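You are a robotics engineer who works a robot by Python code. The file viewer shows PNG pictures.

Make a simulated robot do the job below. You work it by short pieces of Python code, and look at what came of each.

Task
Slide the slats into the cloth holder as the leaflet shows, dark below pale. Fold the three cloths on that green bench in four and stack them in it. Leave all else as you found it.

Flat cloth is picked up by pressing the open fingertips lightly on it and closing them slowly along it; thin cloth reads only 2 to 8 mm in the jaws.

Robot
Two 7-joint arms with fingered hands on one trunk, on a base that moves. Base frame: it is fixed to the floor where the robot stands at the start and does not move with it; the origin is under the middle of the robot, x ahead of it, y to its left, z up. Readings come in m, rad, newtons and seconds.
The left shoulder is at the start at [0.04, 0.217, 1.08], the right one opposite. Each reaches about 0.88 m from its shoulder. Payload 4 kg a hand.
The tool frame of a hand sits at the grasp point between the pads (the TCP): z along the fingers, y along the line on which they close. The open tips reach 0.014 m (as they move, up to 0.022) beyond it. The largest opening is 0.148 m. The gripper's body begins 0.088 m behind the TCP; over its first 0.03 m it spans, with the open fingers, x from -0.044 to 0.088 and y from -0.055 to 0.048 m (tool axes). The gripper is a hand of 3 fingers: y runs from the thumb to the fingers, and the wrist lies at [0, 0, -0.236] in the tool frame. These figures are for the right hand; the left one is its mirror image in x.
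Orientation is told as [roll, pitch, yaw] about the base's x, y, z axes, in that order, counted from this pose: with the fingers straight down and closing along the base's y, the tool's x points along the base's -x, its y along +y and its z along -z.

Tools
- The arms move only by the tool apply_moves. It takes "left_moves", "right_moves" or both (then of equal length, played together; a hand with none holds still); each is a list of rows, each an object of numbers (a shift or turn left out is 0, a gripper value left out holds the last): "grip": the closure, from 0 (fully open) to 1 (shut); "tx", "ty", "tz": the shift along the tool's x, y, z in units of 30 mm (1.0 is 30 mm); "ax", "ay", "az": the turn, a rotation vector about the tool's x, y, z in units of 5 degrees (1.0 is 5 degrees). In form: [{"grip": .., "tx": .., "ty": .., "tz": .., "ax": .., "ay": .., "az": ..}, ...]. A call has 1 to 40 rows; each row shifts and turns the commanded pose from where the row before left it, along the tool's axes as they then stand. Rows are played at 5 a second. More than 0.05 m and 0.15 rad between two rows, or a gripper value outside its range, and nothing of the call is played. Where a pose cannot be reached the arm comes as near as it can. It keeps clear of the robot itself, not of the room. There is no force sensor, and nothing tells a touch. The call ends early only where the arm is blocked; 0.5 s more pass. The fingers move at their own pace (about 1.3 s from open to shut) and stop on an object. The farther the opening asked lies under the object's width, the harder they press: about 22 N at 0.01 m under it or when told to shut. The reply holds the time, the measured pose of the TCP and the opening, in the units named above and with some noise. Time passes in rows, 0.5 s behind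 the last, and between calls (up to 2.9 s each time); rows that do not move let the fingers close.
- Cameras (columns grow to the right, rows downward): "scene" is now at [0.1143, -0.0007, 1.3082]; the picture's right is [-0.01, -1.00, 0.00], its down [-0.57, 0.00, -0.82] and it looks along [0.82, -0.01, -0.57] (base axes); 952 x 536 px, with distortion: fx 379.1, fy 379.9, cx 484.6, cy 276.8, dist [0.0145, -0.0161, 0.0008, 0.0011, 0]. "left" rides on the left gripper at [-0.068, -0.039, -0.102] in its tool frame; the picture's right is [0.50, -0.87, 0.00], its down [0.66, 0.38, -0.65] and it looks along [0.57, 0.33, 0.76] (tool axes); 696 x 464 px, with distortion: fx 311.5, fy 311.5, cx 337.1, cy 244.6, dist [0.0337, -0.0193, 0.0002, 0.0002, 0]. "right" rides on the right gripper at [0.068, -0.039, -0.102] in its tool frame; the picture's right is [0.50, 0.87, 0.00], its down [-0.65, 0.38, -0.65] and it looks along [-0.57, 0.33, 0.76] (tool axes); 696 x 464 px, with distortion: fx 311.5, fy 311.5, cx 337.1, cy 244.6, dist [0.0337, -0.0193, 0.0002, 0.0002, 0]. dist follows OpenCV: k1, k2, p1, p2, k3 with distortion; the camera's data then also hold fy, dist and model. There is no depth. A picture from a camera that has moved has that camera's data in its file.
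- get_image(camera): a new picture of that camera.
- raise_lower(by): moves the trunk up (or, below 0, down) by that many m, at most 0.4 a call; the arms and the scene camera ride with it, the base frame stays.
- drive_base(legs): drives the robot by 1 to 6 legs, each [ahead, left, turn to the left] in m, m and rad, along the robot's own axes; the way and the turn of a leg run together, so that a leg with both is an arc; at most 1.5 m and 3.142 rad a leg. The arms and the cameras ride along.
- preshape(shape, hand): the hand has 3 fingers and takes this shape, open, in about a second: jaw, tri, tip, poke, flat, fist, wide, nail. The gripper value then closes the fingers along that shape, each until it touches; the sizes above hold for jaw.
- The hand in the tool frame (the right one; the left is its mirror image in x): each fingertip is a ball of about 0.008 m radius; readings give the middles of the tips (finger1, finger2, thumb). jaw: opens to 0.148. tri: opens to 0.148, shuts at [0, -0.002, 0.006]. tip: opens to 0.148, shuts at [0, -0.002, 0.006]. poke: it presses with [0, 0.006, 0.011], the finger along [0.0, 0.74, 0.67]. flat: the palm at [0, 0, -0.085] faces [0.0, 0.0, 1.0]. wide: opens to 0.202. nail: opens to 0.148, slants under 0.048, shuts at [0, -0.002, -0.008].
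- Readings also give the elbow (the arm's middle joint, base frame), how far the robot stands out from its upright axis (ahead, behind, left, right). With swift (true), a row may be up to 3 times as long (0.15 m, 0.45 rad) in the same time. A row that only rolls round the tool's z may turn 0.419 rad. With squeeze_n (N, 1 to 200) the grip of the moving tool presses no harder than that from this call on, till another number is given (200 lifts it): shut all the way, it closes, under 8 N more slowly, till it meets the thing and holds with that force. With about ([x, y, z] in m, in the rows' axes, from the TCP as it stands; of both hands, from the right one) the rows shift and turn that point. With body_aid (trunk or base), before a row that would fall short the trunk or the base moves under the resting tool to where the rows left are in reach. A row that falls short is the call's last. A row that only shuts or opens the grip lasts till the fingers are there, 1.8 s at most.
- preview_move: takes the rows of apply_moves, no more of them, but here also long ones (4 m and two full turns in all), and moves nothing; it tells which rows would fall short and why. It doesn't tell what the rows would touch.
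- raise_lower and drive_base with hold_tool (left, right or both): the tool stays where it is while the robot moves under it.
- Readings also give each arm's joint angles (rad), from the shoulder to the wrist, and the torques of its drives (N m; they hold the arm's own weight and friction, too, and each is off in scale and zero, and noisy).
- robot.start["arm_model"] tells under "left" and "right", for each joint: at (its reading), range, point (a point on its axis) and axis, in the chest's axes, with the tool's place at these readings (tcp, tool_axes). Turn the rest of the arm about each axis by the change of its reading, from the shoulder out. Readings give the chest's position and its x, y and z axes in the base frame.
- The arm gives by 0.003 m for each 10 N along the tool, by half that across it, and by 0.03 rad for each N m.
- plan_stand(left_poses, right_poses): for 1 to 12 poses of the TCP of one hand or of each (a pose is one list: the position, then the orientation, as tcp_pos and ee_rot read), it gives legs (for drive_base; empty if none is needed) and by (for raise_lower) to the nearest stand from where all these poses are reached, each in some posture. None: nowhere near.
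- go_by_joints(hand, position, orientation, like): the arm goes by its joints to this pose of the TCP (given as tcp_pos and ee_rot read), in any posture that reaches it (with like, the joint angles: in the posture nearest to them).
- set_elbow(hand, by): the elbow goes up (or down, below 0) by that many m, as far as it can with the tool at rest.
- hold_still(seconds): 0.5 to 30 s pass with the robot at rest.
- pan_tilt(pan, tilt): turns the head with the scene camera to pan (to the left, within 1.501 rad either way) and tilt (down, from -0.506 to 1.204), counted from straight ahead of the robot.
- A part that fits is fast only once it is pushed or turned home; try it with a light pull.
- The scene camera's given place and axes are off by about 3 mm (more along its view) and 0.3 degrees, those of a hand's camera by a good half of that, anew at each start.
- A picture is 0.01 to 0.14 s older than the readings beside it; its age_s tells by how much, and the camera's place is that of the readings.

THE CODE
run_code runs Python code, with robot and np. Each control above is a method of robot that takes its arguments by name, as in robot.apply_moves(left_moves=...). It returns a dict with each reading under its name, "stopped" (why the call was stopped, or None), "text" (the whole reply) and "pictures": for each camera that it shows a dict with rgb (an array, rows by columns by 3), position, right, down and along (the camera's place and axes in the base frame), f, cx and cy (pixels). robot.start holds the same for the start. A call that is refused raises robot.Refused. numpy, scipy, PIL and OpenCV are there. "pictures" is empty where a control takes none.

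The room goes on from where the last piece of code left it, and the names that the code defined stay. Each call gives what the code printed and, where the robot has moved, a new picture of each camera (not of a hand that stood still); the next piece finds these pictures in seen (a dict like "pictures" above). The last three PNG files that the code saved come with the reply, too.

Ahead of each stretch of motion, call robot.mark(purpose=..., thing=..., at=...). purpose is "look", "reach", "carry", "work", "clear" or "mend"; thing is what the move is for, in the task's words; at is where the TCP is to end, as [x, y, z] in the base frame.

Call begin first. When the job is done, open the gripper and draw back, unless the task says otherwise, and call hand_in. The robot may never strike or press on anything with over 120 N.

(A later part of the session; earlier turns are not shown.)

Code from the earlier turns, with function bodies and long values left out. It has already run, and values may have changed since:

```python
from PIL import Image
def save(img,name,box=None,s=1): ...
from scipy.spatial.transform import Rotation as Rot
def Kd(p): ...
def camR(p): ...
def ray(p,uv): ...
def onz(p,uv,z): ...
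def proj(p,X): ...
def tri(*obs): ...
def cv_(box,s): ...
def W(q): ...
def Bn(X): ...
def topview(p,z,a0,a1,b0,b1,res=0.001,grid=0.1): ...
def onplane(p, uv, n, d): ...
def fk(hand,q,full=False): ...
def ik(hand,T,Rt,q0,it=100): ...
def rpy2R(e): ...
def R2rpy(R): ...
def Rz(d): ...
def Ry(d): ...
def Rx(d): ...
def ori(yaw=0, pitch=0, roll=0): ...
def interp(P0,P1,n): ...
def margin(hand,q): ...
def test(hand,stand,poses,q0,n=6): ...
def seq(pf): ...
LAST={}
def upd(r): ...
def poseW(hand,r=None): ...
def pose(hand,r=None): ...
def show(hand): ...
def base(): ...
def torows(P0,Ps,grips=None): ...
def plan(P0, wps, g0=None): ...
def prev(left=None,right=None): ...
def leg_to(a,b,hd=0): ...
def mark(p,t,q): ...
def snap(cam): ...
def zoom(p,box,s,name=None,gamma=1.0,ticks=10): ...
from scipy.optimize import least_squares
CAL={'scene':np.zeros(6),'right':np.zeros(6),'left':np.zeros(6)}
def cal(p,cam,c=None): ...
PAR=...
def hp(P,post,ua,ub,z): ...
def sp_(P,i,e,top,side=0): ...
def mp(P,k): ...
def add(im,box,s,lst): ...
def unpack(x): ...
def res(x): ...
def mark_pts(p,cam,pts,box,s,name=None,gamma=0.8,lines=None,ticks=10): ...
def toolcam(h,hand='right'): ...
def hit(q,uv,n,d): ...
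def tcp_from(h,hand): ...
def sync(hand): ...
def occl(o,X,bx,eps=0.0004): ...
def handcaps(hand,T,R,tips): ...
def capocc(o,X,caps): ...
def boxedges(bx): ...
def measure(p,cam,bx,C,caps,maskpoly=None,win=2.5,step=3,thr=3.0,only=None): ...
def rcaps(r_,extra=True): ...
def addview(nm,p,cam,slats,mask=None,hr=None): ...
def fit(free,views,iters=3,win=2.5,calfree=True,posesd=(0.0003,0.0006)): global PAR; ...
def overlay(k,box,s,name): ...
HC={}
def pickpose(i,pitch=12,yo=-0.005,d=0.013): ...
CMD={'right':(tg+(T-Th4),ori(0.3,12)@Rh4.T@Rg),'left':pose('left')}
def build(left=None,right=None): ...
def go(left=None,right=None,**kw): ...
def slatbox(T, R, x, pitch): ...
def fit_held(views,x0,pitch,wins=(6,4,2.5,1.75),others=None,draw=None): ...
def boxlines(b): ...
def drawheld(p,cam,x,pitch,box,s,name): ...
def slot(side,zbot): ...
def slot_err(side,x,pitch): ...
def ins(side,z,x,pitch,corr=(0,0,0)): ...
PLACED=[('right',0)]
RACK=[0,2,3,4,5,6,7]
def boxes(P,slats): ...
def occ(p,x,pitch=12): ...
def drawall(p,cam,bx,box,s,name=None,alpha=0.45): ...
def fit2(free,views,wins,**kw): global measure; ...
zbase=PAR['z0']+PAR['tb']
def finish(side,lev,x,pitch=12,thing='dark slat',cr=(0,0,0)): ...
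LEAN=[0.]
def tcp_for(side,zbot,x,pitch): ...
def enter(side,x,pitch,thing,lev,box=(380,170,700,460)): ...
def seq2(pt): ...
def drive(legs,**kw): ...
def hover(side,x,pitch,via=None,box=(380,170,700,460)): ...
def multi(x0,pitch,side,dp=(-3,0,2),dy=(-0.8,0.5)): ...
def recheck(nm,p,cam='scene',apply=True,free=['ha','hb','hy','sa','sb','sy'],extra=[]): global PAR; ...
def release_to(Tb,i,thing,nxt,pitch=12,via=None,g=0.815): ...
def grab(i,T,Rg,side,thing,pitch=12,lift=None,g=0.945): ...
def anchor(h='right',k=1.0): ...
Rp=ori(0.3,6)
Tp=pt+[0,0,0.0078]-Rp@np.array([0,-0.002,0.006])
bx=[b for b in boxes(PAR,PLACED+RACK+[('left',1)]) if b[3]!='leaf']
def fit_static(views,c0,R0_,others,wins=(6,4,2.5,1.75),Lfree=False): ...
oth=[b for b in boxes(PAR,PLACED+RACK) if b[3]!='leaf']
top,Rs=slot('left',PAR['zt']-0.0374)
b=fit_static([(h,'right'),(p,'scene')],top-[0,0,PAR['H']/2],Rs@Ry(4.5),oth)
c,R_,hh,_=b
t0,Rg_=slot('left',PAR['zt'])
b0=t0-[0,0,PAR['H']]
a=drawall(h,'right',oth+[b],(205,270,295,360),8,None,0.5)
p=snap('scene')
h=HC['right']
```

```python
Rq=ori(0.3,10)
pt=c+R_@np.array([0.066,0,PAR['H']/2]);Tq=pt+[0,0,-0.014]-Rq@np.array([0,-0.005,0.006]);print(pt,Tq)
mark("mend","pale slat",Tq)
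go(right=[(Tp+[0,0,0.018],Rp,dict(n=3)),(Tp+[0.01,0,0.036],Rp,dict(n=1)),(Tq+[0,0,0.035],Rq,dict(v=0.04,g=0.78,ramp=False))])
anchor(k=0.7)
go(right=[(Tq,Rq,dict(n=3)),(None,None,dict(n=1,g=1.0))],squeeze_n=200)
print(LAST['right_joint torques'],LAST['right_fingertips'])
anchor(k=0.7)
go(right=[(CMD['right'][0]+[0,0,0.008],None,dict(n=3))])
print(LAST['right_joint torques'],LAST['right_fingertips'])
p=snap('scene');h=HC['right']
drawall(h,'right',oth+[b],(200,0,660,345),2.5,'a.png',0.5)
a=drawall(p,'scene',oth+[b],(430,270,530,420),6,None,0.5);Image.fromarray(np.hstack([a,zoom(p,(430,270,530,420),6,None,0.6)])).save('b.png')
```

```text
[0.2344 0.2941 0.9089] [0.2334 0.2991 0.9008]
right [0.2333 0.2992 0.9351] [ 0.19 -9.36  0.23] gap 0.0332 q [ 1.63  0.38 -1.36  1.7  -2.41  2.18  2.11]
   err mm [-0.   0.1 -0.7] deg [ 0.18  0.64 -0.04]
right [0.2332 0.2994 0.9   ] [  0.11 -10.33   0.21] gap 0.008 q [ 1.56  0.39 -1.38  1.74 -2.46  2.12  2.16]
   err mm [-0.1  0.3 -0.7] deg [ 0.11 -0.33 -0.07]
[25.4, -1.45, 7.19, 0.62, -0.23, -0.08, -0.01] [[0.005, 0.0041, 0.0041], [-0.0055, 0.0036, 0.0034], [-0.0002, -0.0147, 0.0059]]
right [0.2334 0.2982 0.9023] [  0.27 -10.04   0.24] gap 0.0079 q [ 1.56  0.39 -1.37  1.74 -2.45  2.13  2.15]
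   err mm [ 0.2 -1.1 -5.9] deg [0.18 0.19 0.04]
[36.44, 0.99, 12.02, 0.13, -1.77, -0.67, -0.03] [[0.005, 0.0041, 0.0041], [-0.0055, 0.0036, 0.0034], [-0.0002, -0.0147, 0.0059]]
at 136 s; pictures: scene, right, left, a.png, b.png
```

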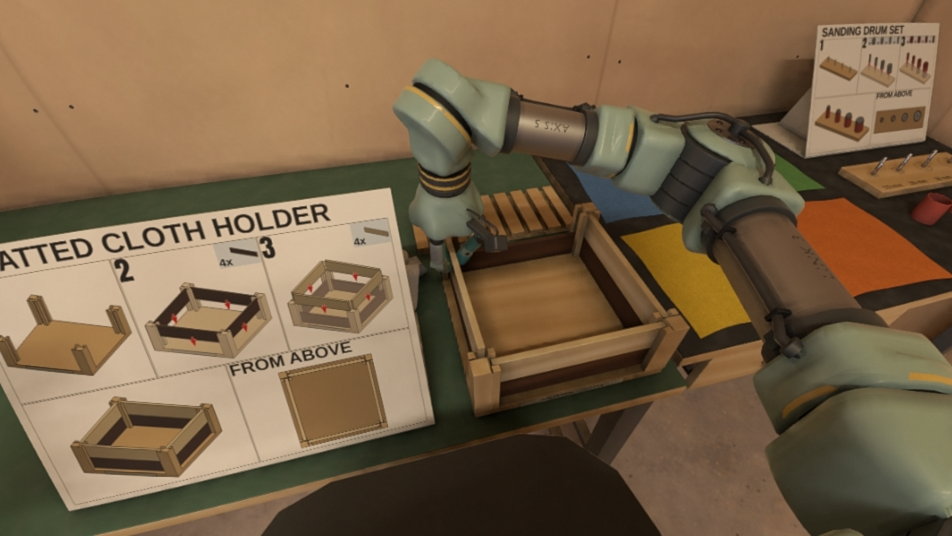

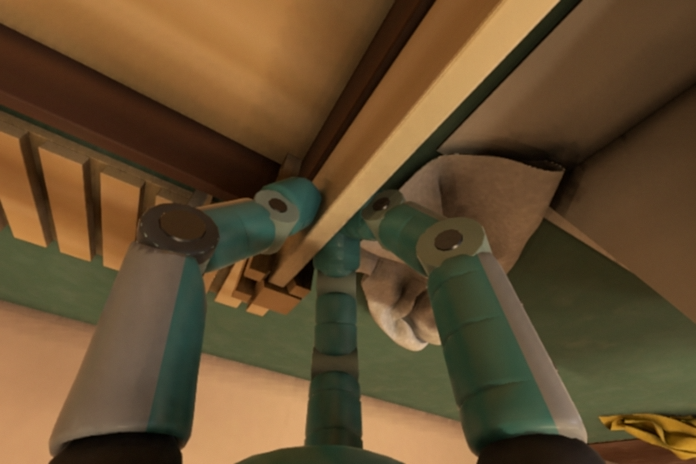

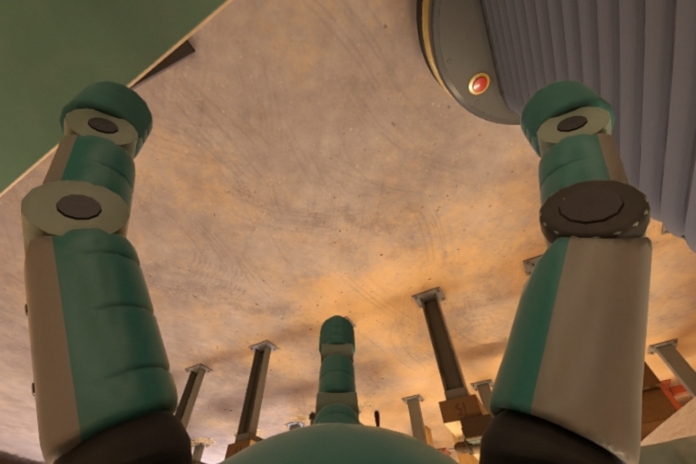

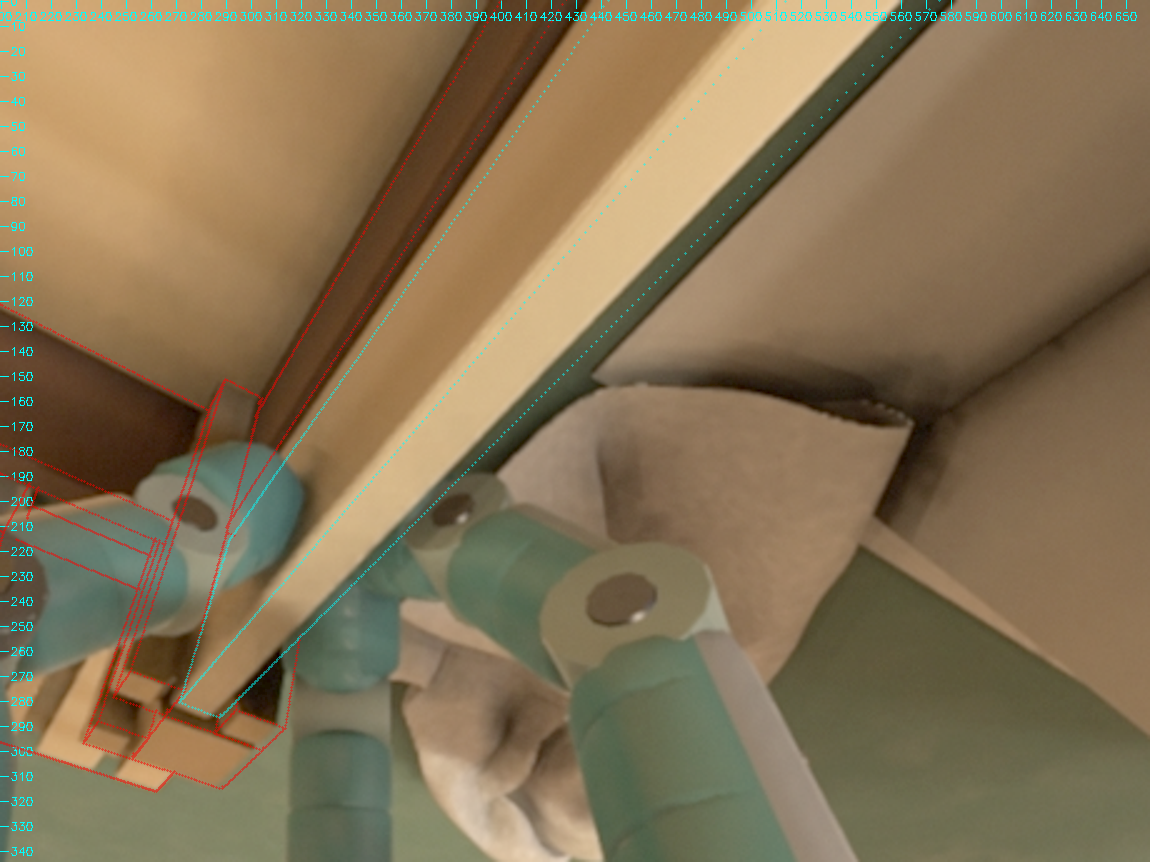

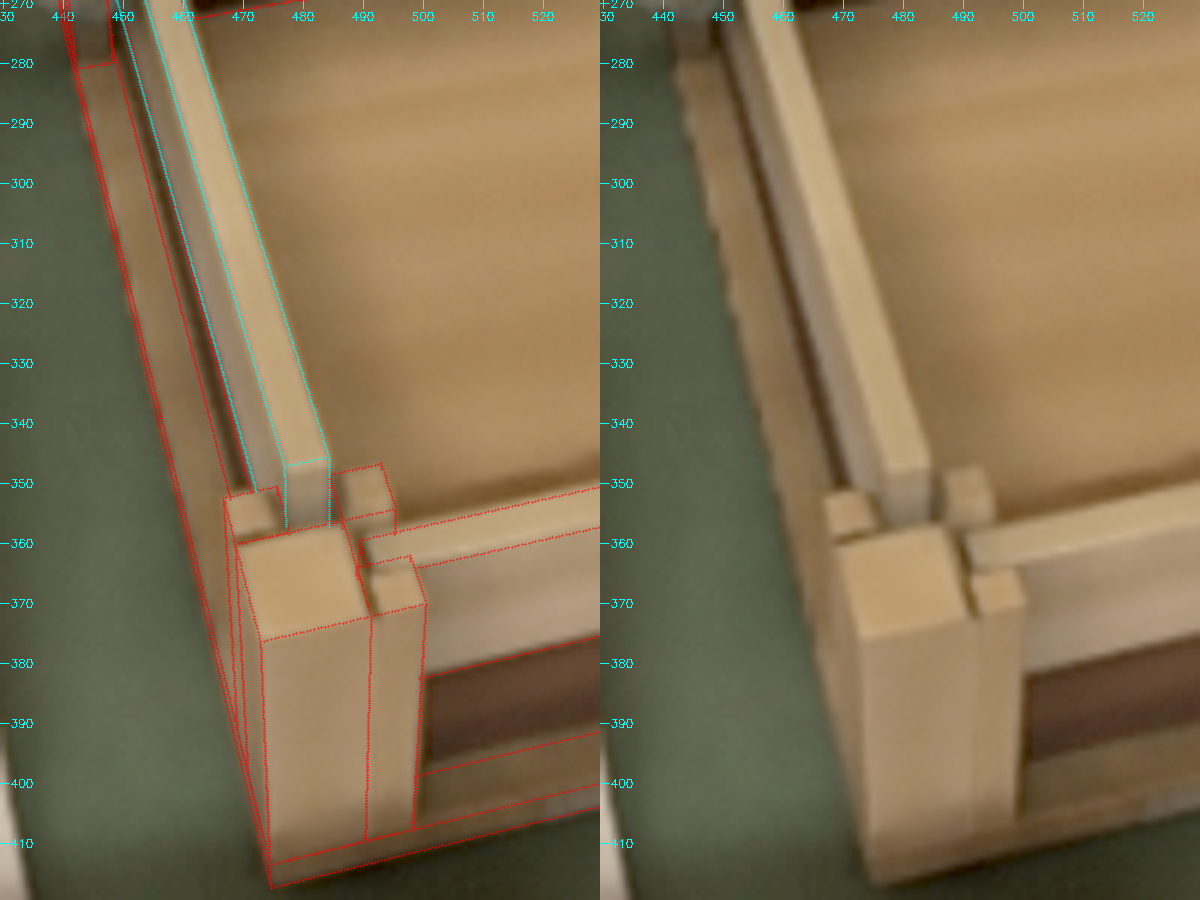

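```python
def rep(b):
    c,R_,hh,_=b;t0,Rg_=slot('left',PAR['zt']);b0=t0-[0,0,PAR['H']]
    print([(Rg_.T@(c+R_@(hh*[e,0,zz])-b0)*1e3).round(1).tolist() for e in(-1,1) for zz in(-1,1)],np.degrees(Rot.from_matrix(Rg_.T@R_).as_rotvec()))
b2=fit_static([(h,'right'),(p,'scene')],b[0],b[1],oth,wins=(12,9,6,4,2.5,1.75));rep(b2)
drawall(h,'right',oth+[b2],(200,0,660,345),2.5,'a.png',0.5);
```

```text
[(7, np.float64(0.05)), (102, np.float64(0.06))]
[[-115.5, 1.5, -29.6], [-112.5, 0.6, 14.4], [110.7, 1.4, -44.9], [113.7, 0.5, -0.9]] [ 1.2001  3.8553 -0.0766]
at 136 s; pictures: a.png
```

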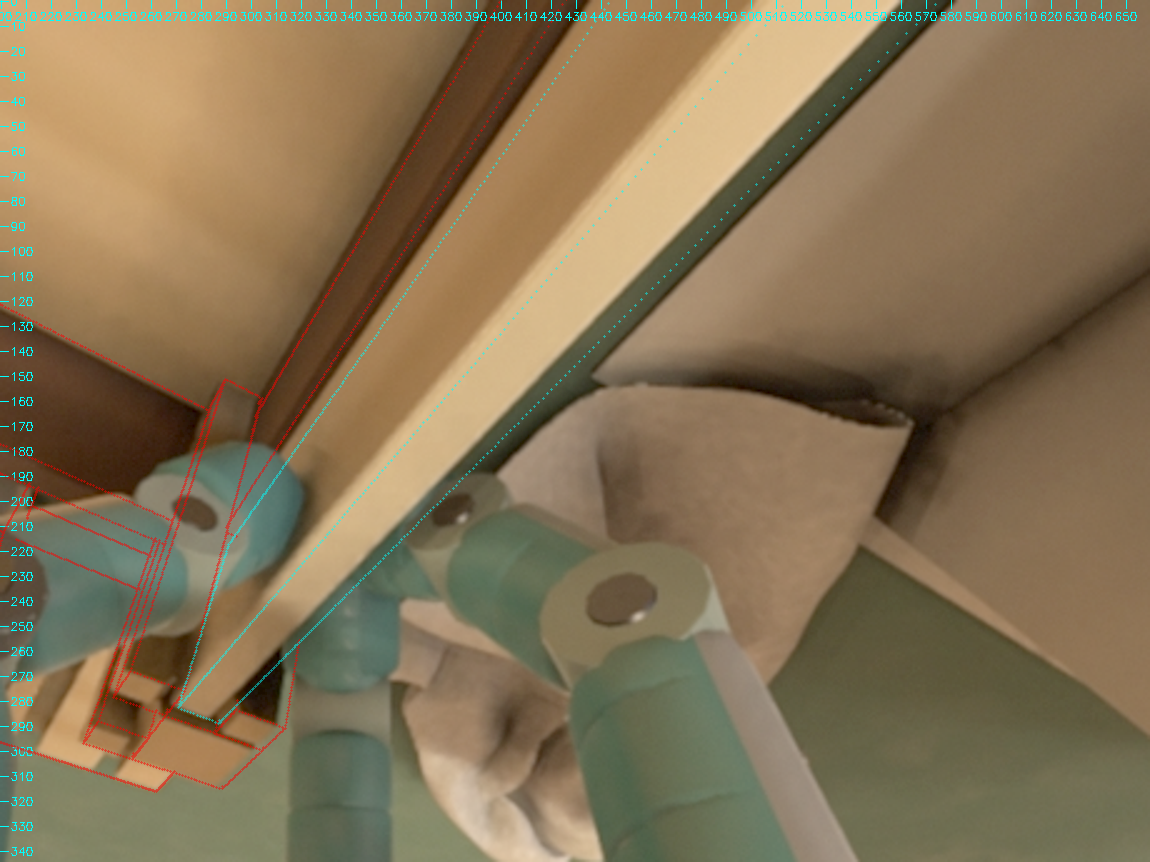

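```python
for k in range(2):
    z0_=pose('right')[0][2]
    go(right=[(CMD['right'][0]+[-0.0015,0,0.006],None,dict(n=2))])
    print(LAST['right_joint torques'],LAST['right_fingertips'])
    if pose('right')[0][2]-z0_>0.004: break
p=snap('scene');h=HC['right']
b2=fit_static([(p,'scene')],b[0],b[1],oth,wins=(4,2.5,1.75));rep(b2)
a=drawall(p,'scene',oth+[b],(430,270,530,420),6,None,0.5);Image.fromarray(np.hstack([a,zoom(p,(430,270,530,420),6,None,0.6)])).save('b.png')
```

```text
right [0.2321 0.299  0.9096] [  0.29 -10.28   0.28] gap 0.0079 q [ 1.58  0.39 -1.37  1.74 -2.45  2.14  2.15]
   err mm [ 0.3 -0.3 -4.7] deg [ 0.21 -0.05  0.08]
[35.66, 0.04, 11.5, 0.6, -0.44, 0.01, -0.04] [[0.005, 0.0041, 0.0041], [-0.0055, 0.0036, 0.0034], [-0.0002, -0.0147, 0.0059]]
[(103, np.float64(0.06))]
[[-114.4, 1.4, -30.7], [-111.9, 0.5, 13.3], [111.9, 1.5, -43.9], [114.5, 0.5, 0.1]] [ 1.2369  3.3272 -0.0271]
at 136 s; pictures: scene, right, b.png
```

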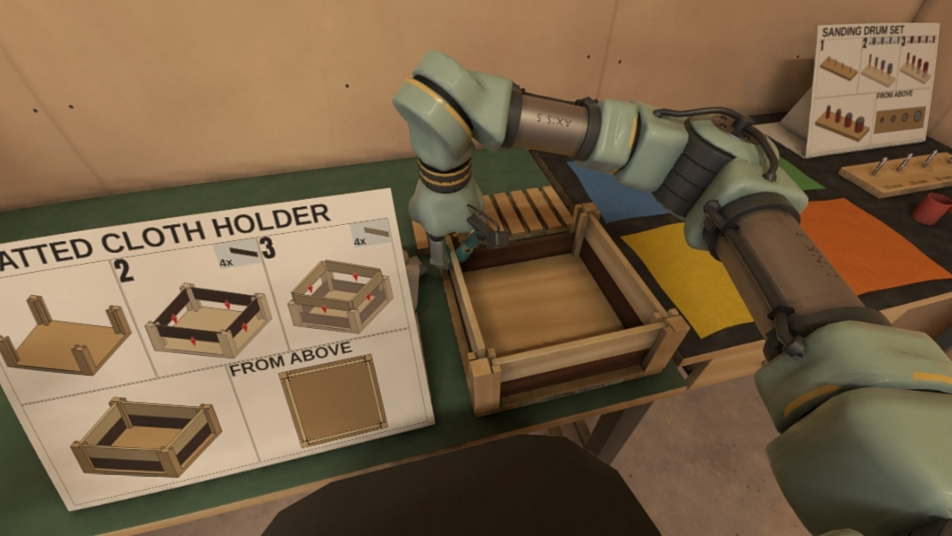

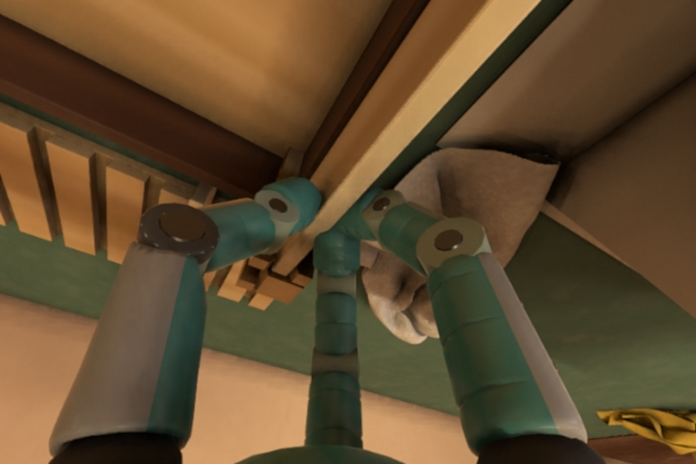

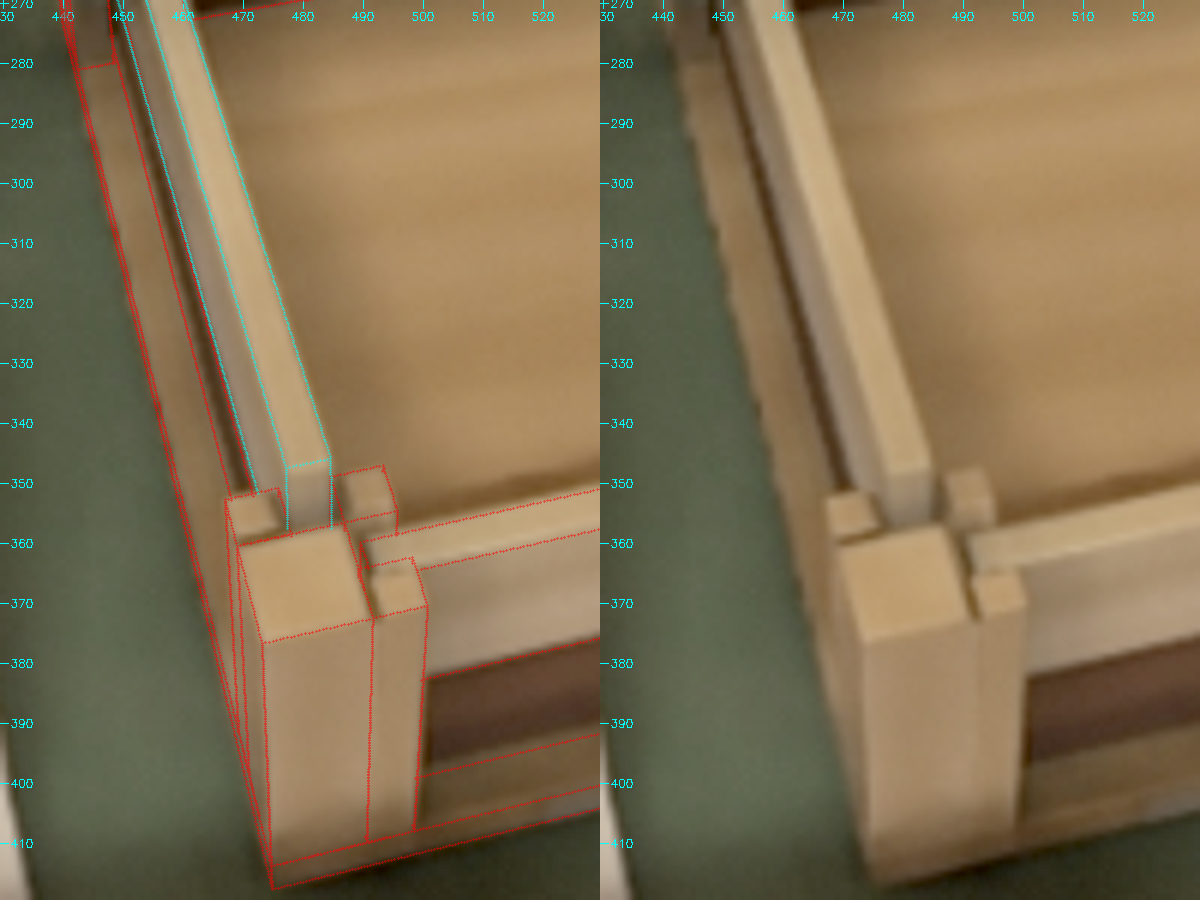

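```python
def register(p,cam,bx,wins=(5,3,2),mask=None):
    d=np.zeros(6);caps=rcaps(p['read'])
    for win in wins:
        m=measure(p,cam,bx,CAL[cam]+d,caps,mask,win,step=2,thr=2.5,only=[b[3] for b in bx if b[3]!='held']);bi,loc,u,nr,g=[np.array([k[j] for k in m]) for j in range(5)]
        X=np.array([bx[i][0]+bx[i][1]@(l*bx[i][2]) for i,l in zip(bi,loc)])
        def rs(d):
            r_=((proj(cal(p,cam,CAL[cam]+d),W(X))-u)*nr).sum(1)/(0.2*win);return np.r_[np.sign(r_)*np.sqrt(np.log1p(r_*r_))*0.7,d/np.r_[[0.001]*3,[0.002]*3]]
        d=least_squares(rs,d,x_scale=1e-3).x
    print('reg',len(m),(d*1e3).round(1));q=cal(p,cam,d);q['read']=p['read'];return q
oth2=[(o[0],o[1],o[2],'pl%d'%i if (o[3]=='rack' and abs(o[2][0]-PAR['L']/2)<1e-4) else o[3]) for i,o in enumerate(oth)]
hr=register(h,'right',oth2+[b])
best=None
for dz in(0,-0.003,-0.006):
    b2=fit_static([(hr,'right'),(p,'scene')],b[0]+[0,0,dz/2],b[1]@Ry(dz/0.227*57),oth,wins=(12,8,5,2.5,1.75));rep(b2)
drawall(hr,'right',oth+[b2],(200,0,660,345),2.5,'a.png',0.5);
```

```text
reg 175 [ 0.8  0.6  0.3  1.5 -2.3  2.4]
[(3, np.float64(0.03)), (102, np.float64(0.07))]
[[-115.0, 1.5, -30.2], [-112.1, 0.5, 13.8], [111.2, 1.2, -45.4], [114.1, 0.3, -1.4]] [ 1.2525  3.8477 -0.111 ]
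[(3, np.float64(0.03)), (102, np.float64(0.07))]
[[-114.3, 1.4, -31.5], [-111.5, 0.4, 12.5], [112.0, 1.2, -45.8], [114.8, 0.2, -1.9]] [ 1.2916  3.6375 -0.0801]
[(3, np.float64(0.04)), (101, np.float64(0.07))]
[[-113.5, 1.2, -32.6], [-110.9, 0.2, 11.4], [112.8, 1.1, -46.3], [115.4, 0.1, -2.3]] [ 1.326   3.4628 -0.0542]
at 136 s; pictures: a.png
```

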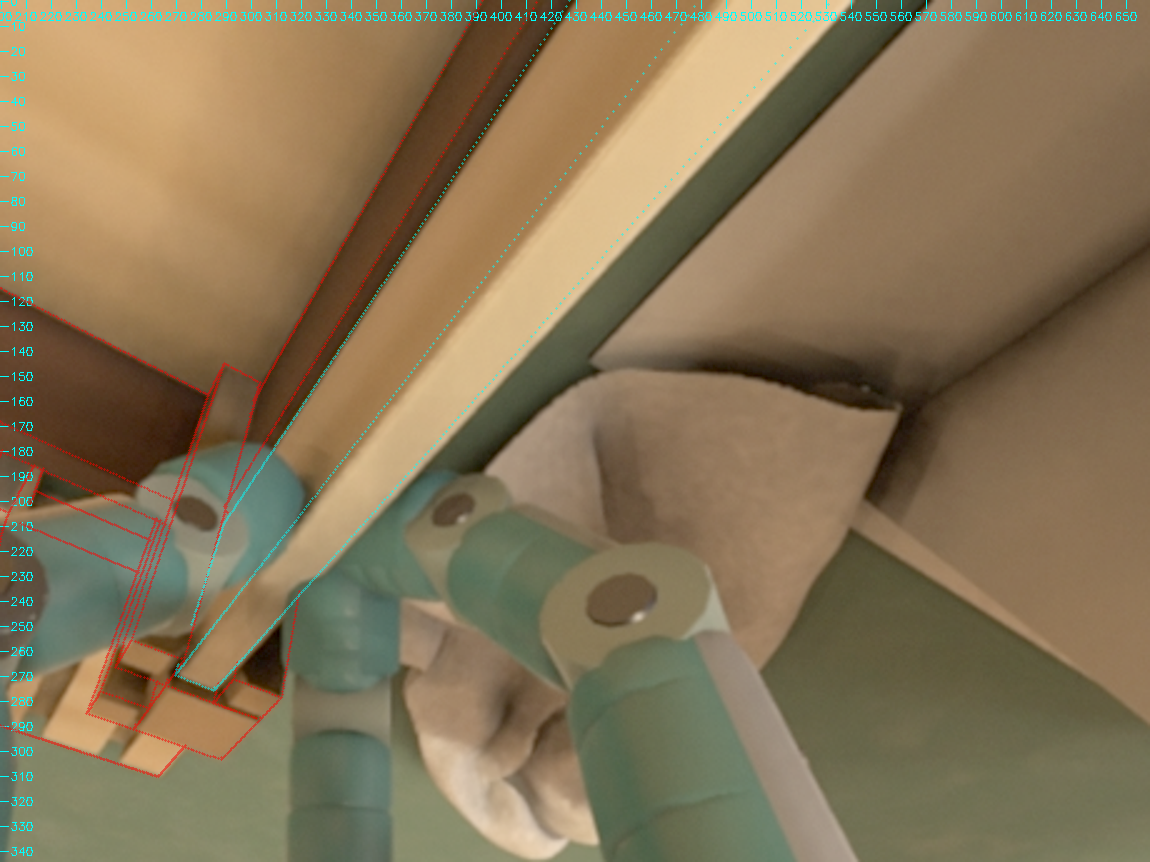

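```python
def wrench(hand,q,dtau):
    t,R,pts,axs=fk(hand,q,True);J=np.cross(axs,t-pts)
    F,res_,_,_=np.linalg.lstsq(J,np.array(dtau),rcond=None);return F.round(1),(J@F-dtau).round(1)
qq=[1.58,0.42,-1.26,2.17,-2.36,2.32,2.46]
t1=np.array([11.8,-1.15,0.91,-0.33,-0.51,-0.26,0.04]);t4=np.array([-1.68,0.43,-6.78,-0.72,-1.86,-0.74,0.1])
print('from 8.6 to 24 mm',wrench('right',qq,t4-t1))
print('pull',wrench('right',[1.56,0.39,-1.37,1.74,-2.45,2.13,2.15],np.array([36.44,0.99,12.02,0.13,-1.77,-0.67,-0.03])-[25.4,-1.45,7.19,0.62,-0.23,-0.08,-0.01]))
print(LAST['t'])
```

```text
from 8.6 to 24 mm (array([  9.1,   1.3, -37.7]), array([ 1.7, -0.8, -2.1, -0.2,  0.3, -0.2, -0.1]))
pull (array([ 1.6, -5.1, 20.9]), array([-0.8,  0.2,  1.2, -0.3,  0.1,  0.3,  0. ]))
136.3
at 136 s; pictures: none, as the robot has not moved
```

```python
Rp=ori(0.3,4)
top,Rs=slot('left',zbase+PAR['H']);pt=top+Rs@np.array([-0.087,0.0005,0])
Tp=pt+[0,0,0.0078]-Rp@np.array([0,-0.002,0.006]);print(Tp)
mark("mend","pale slat",Tp)
Tc=CMD['right'][0]
go(right=[(Tc+[0,0,-0.004],None,dict(n=1)),(None,None,dict(n=1,g=0.8))])
w=[(Tc+[-0.01,0,0.03],None,dict(n=1)),(Tp+[0.01,0,0.04],Rp,dict(v=0.04,g=1.0)),(Tp+[0,0,0.026],Rp,dict(n=2))]
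r=prev(right=w+[(Tp,None,dict(n=4))]);go(right=w)
hA=HC['right'];tauA=np.array(LAST['right_joint torques'])
anchor(k=0.7)
go(right=[(Tp+[0,0,0.012],Rp,dict(n=2)),(Tp+[0.005,0,-0.003],Rp,dict(n=3))])
print(wrench('right',LAST['right_joint angles'],np.array(LAST['right_joint torques'])-tauA),pose('right')[0])
for k in range(3):
    if pose('right')[0][2]<0.925: break
    upd(robot.hold_still(seconds=2.0));HC['right']=sync('right')
    print(LAST['t'],wrench('right',LAST['right_joint angles'],np.array(LAST['right_joint torques'])-tauA)[0],pose('right')[0])
h=HC['right'];p=snap('scene')
hr=register(h,'right',oth2+[b]);drawall(hr,'right',oth+[b],(300,60,480,220),5,'a.png',0.5);
```

```text
[0.0796 0.2951 0.9148]
right [0.2306 0.2991 0.9106] [  0.03 -10.24   0.31] gap 0.0308 q [ 1.58  0.39 -1.37  1.74 -2.45  2.14  2.15]
   err mm [-1.2 -0.2  0.3] deg [-0.05 -0.01  0.06]
11 rows: every row is in reach
right fingertips at the last pose, as now bent (base frame): [[0.645, 0.026, 0.908], [0.679, 0.005, 0.91], [0.643, -0.014, 0.909]]
right [0.0782 0.2949 0.9415] [ 0.13 -4.19  0.26] gap 0.0 q [ 1.59  0.42 -1.23  2.2  -2.3   2.36  2.48]
   err mm [-1.3 -0.2  0.7] deg [ 0.13 -0.19 -0.03]
right [0.0818 0.2958 0.9188] [-0.09 -4.17  0.23] gap 0.0 q [ 1.55  0.42 -1.26  2.19 -2.35  2.33  2.48]
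   err mm [-2.8  0.7  7.1] deg [-0.09 -0.17 -0.07]
(array([  4. ,   1.4, -19.6]), array([ 0.8, -0.3, -1. , -0.1,  0.3, -0.3,  0.1])) [0.0818 0.2958 0.9188]
reg 312 [-1.7  0.1  1.  -0.9  4.9 -0. ]
at 142 s; pictures: scene, right, a.png
```

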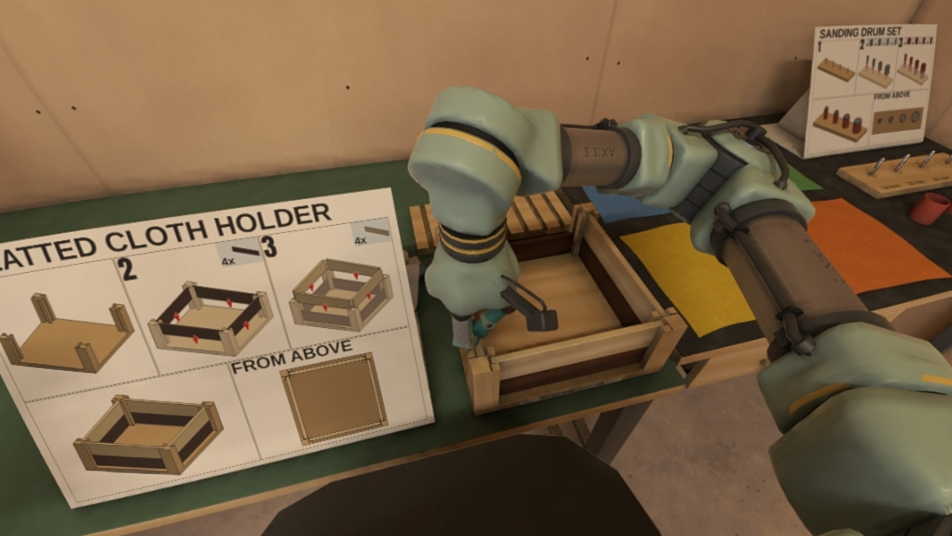

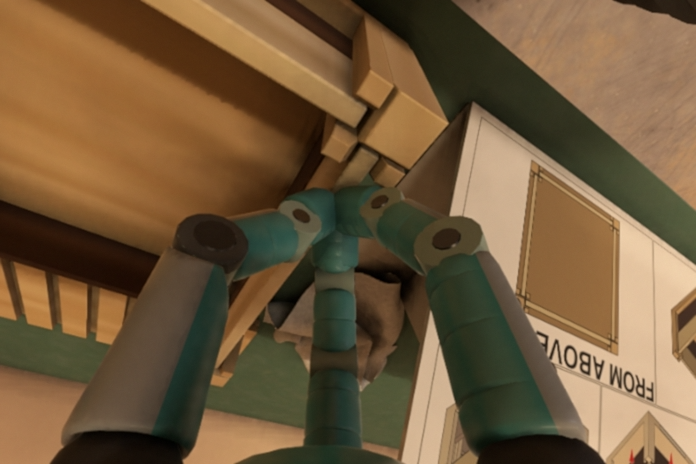

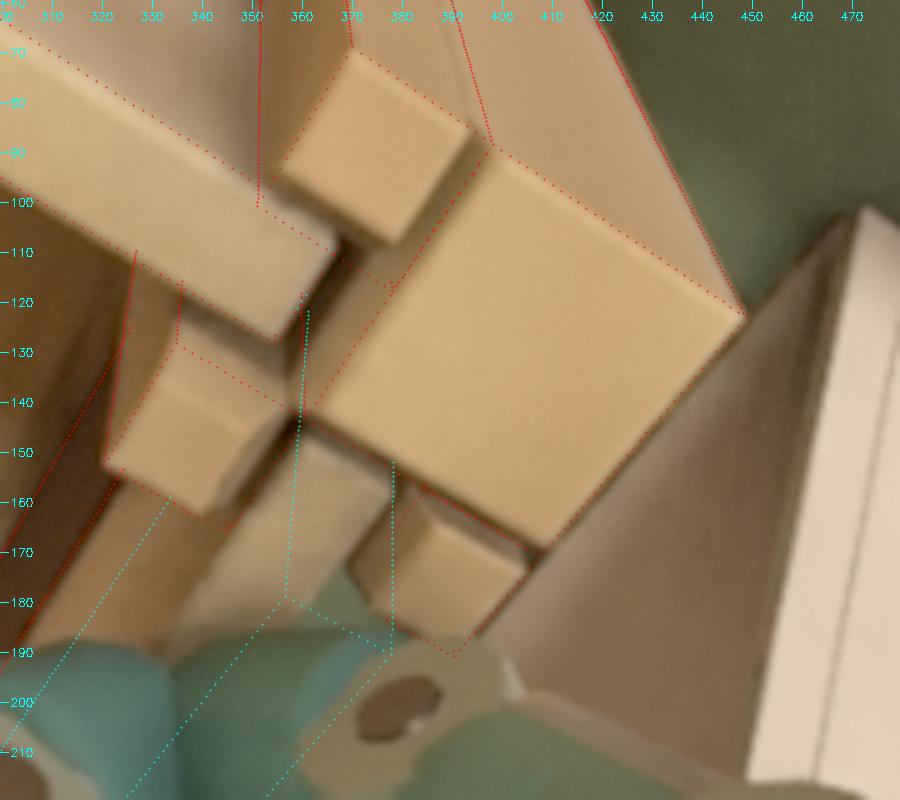

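```python
top,Rs=slot('left',zbase+PAR['H']);bs=(top-[0,0,PAR['H']/2],Rs,b[2],'held')
hr=register(h,'right',oth2+[bs])
b3=fit_static([(hr,'right'),(p,'scene')],bs[0]+[0,0,0.002],bs[1],oth,wins=(6,4,2.5,1.75));rep(b3);print('seat',(zbase+PAR['H']-PAR['zt'])*1e3)
drawall(hr,'right',oth+[bs],(200,60,480,400),3.5,'a.png',0.5);
```

```text
reg 320 [-1.7  0.1  1.1 -0.9  5.  -0.2]
[(77, np.float64(0.14)), (5, np.float64(0.6))]
[[-113.3, 0.8, -49.6], [-113.1, 1.2, -5.5], [113.5, -0.5, -50.4], [113.6, -0.1, -6.3]] [-0.4935  0.1998 -0.3372]
seat -51.00984319648782
at 142 s; pictures: a.png
```

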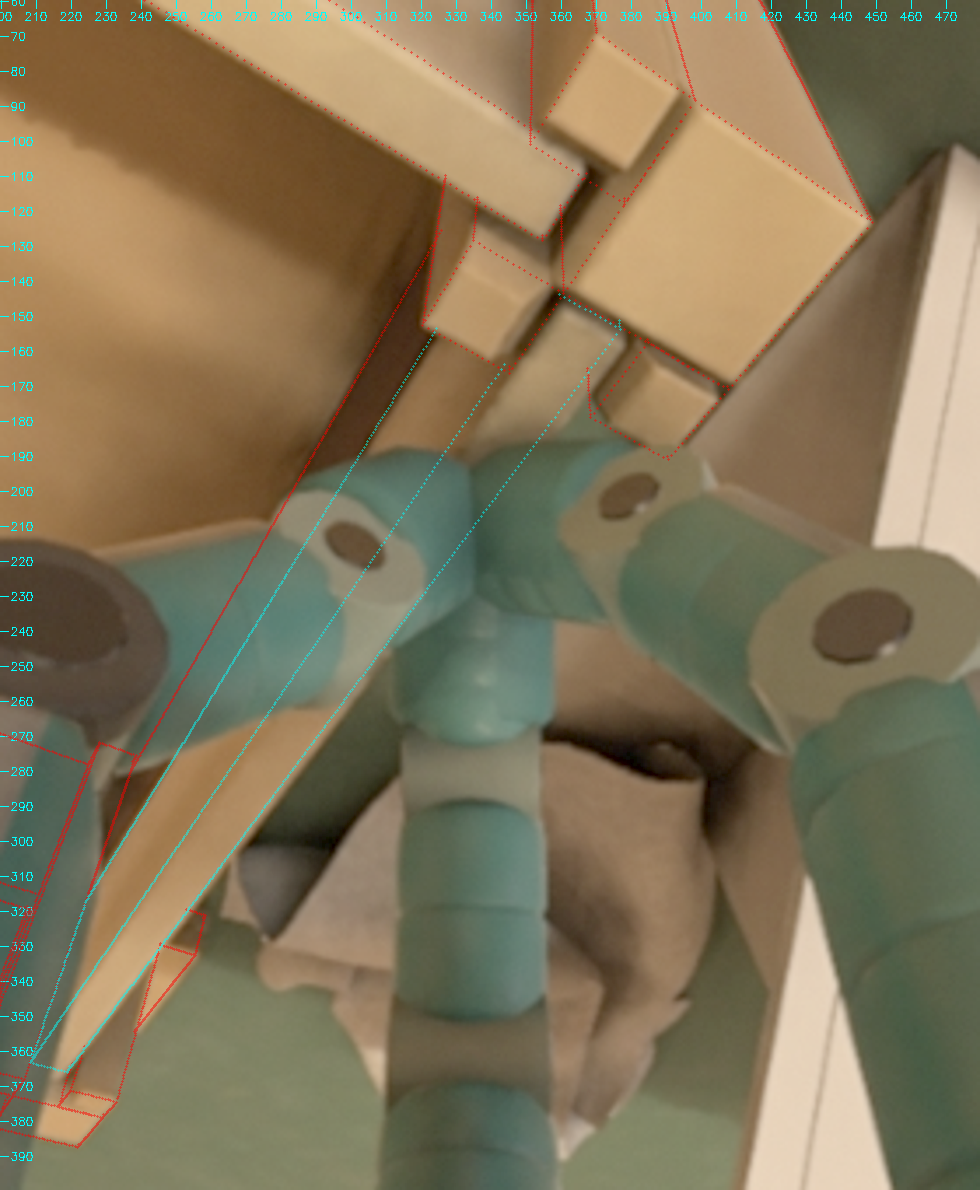

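```python
PLACED.append(('left',1))
T,Rg=pickpose(5,18);mark("reach","pale slat",T)
w=[(Tp+[0.003,0,0.015],None,dict(n=1)),(Tp+[0.03,-0.01,0.04],None,dict(n=1)),([0.33,0.25,0.95],ori(0,17),dict(v=0.045,g=0.815,ramp=False)),(T+[0,0,0.04],Rg,dict(v=0.04))]
r=prev(right=w);go(right=w,squeeze_n=20)
p=snap('scene');recheck('chk',p,apply=False,free=['ha','hb','hy'])
if np.linalg.norm(pose('right')[0]-T-[0,0,0.04])<0.005:
    x=grab(5,T,Rg,'back','pale slat',18)
```

```text
10 rows: every row is in reach
right fingertips at the last pose, as now bent (base frame): [[0.923, -0.222, 0.878], [0.931, -0.227, 0.881], [0.923, -0.232, 0.879]]
right [0.4327 0.2417 0.8854] [ -0.1  -17.88   0.38] gap 0.0275 q [ 1.55  0.2  -1.36  0.82 -2.44  1.74  1.64]
   err mm [ 2.7 -2.9  0.6] deg [-0.1   0.12  0.05]
shift mm/mrad {'ha': -0.1, 'hb': -0.3, 'hy': -0.3}
right [0.4303 0.245  0.8436] [ -0.12 -18.03   0.3 ] gap 0.0149 q [ 1.48  0.21 -1.36  0.86 -2.46  1.68  1.7 ]
   err mm [ 0.3  0.3 -1.3] deg [-0.11 -0.03 -0.04]
[[0.0057, 0.0052, 0.0029], [-0.0063, 0.0059, 0.003], [0.0001, -0.0142, 0.0045]]
right [0.4311 0.247  0.9694] [ -0.11 -17.93   0.3 ] gap 0.0148 q [ 1.71  0.15 -1.4   0.73 -2.39  1.86  1.54]
   err mm [ 1.   2.3 -0.4] deg [-0.1   0.07 -0.03]
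[[0.0071, 0.0047, 0.0022], [-0.0071, 0.0054, 0.0034], [0.0001, -0.0147, 0.0047]]
held mm [ 2.8 -5.1  9.5] deg [ 1.45 -0.19  0.55] sd [1.  0.1 0.2] [0.11 0.13 0.06] [(104, np.float64(0.15)), (77, np.float64(0.17))]
at 148 s; pictures: scene, right, a.png
```

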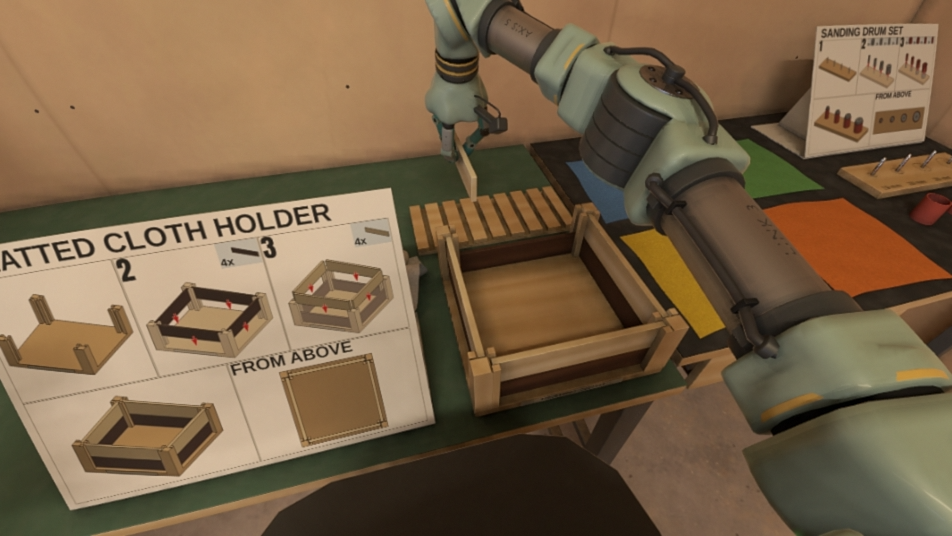

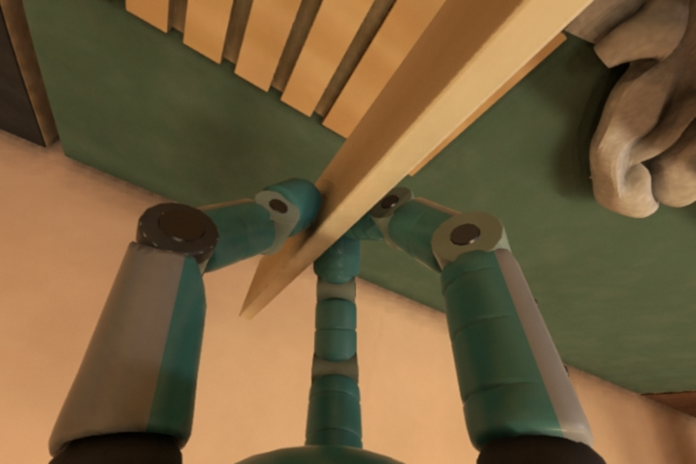

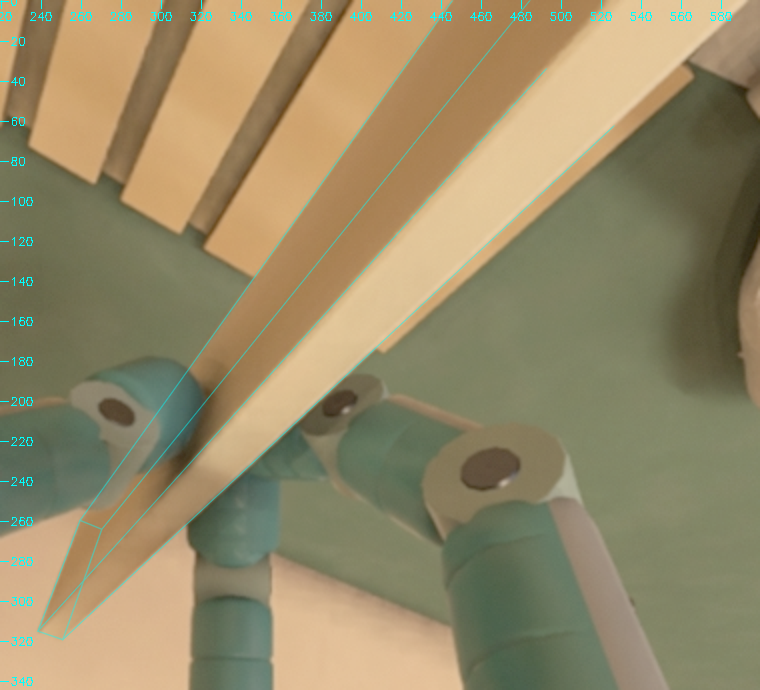

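```python
xl=x;anchor(k=0.5);LEAN[0]=0.3
x=hover('back',xl,18,box=(410,150,630,290))
```

```text
14 rows: every row is in reach
right fingertips at the last pose, as now bent (base frame): [[0.752, -0.211, 0.944], [0.76, -0.2, 0.949], [0.773, -0.216, 0.945]]
right [0.2845 0.1703 0.9485] [ -1.36 -17.76  90.12] gap 0.0151 q [ 1.67  0.68 -1.42  1.38 -1.94  1.91  0.12]
   err mm [-0.3  1.2 -1.9] deg [-0.05 -0.14 -0.06]
bottom ends err mm (along,across,height over post): [[1.2, 0.3, 6.2], [1.2, 0.1, 6.0]] rot [ 0.16  0.05 -0.06]
held mm [ 2.3 -5.6 10.8] deg [2.67 0.4  0.66] sd [0.2 0.1 0.1] [0.24 0.09 0.04] [(80, np.float64(0.12)), (114, np.float64(0.18))]
bottom ends err mm (along,across,height over post): [[0.2, 0.6, 8.7], [0.2, 0.8, 6.2]] rot [1.38 0.63 0.04]
at 151 s; pictures: scene, right, a.png, b.png
```

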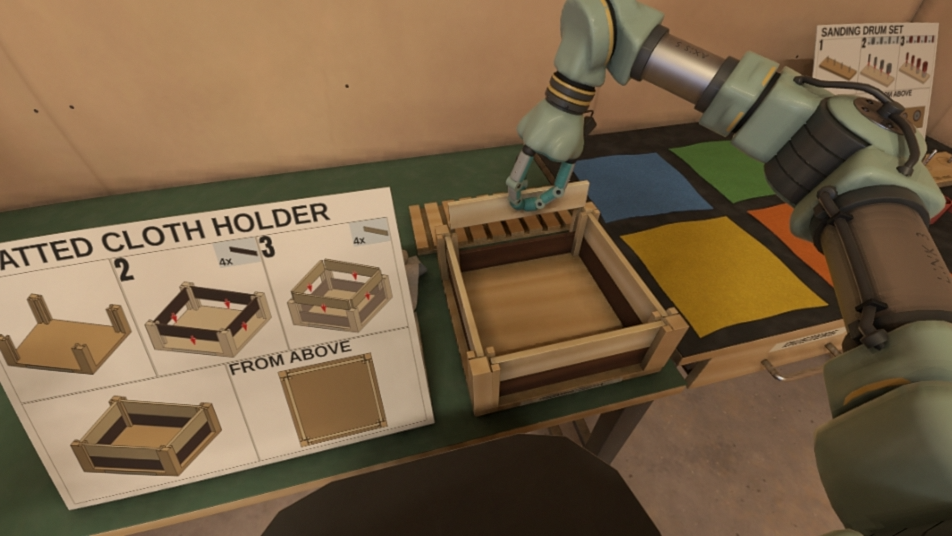

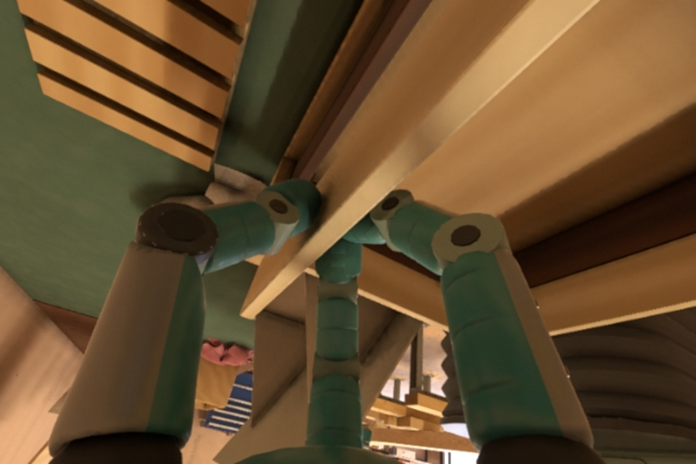

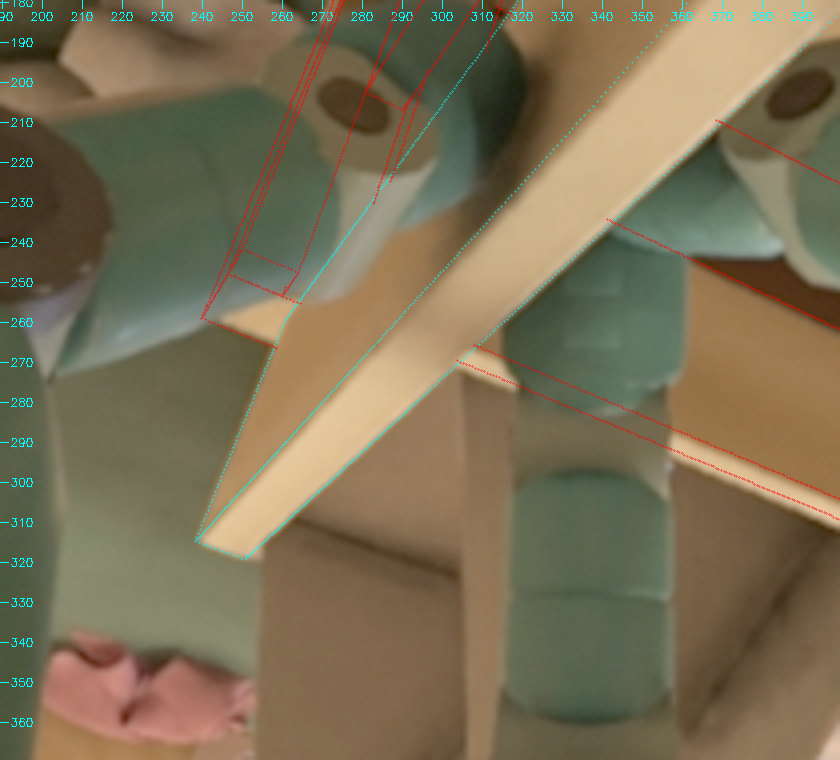

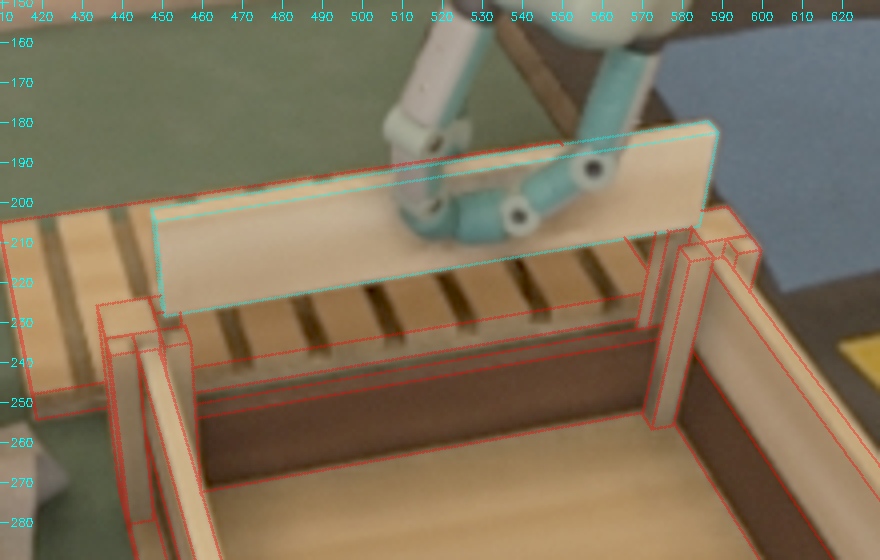

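```python
xm=0.3*xl+0.7*x
x2,ok=enter('back',xm,18,'pale slat',1);print(ok)
if ok:
    xm=0.5*xm+0.5*x2;anchor(k=0.6)
    go(right=[(*ins('back',PAR['zt']-0.033,xm,18),dict(n=3))])
    p=snap('scene');x3=multi(xm,18,'back',dp=(-2.5,0,2.5),dy=(0,))
    drawheld(p,'scene',x3,18,(410,170,630,290),5,'b.png')
```

```text
right [0.2835 0.1684 0.9279] [ -2.14 -18.18  90.23] gap 0.0152 q [ 1.62  0.7  -1.4   1.42 -1.94  1.85  0.16]
   err mm [-1.1 -1.2  0.5] deg [-0.04 -0.03 -0.12]
held mm [ 1.3 -4.6 10.2] deg [ 0.94 -5.03  0.29] sd [0.3 0.1 0.1] [0.12 0.12 0.05] [(77, np.float64(0.29)), (101, np.float64(0.16))]
bottom ends err mm (along,across,height over post): [[2.1, 1.4, -23.9], [1.2, 0.2, -3.3]] rot [-1.13 -5.21 -0.37]
False
at 152 s; pictures: scene, right
```

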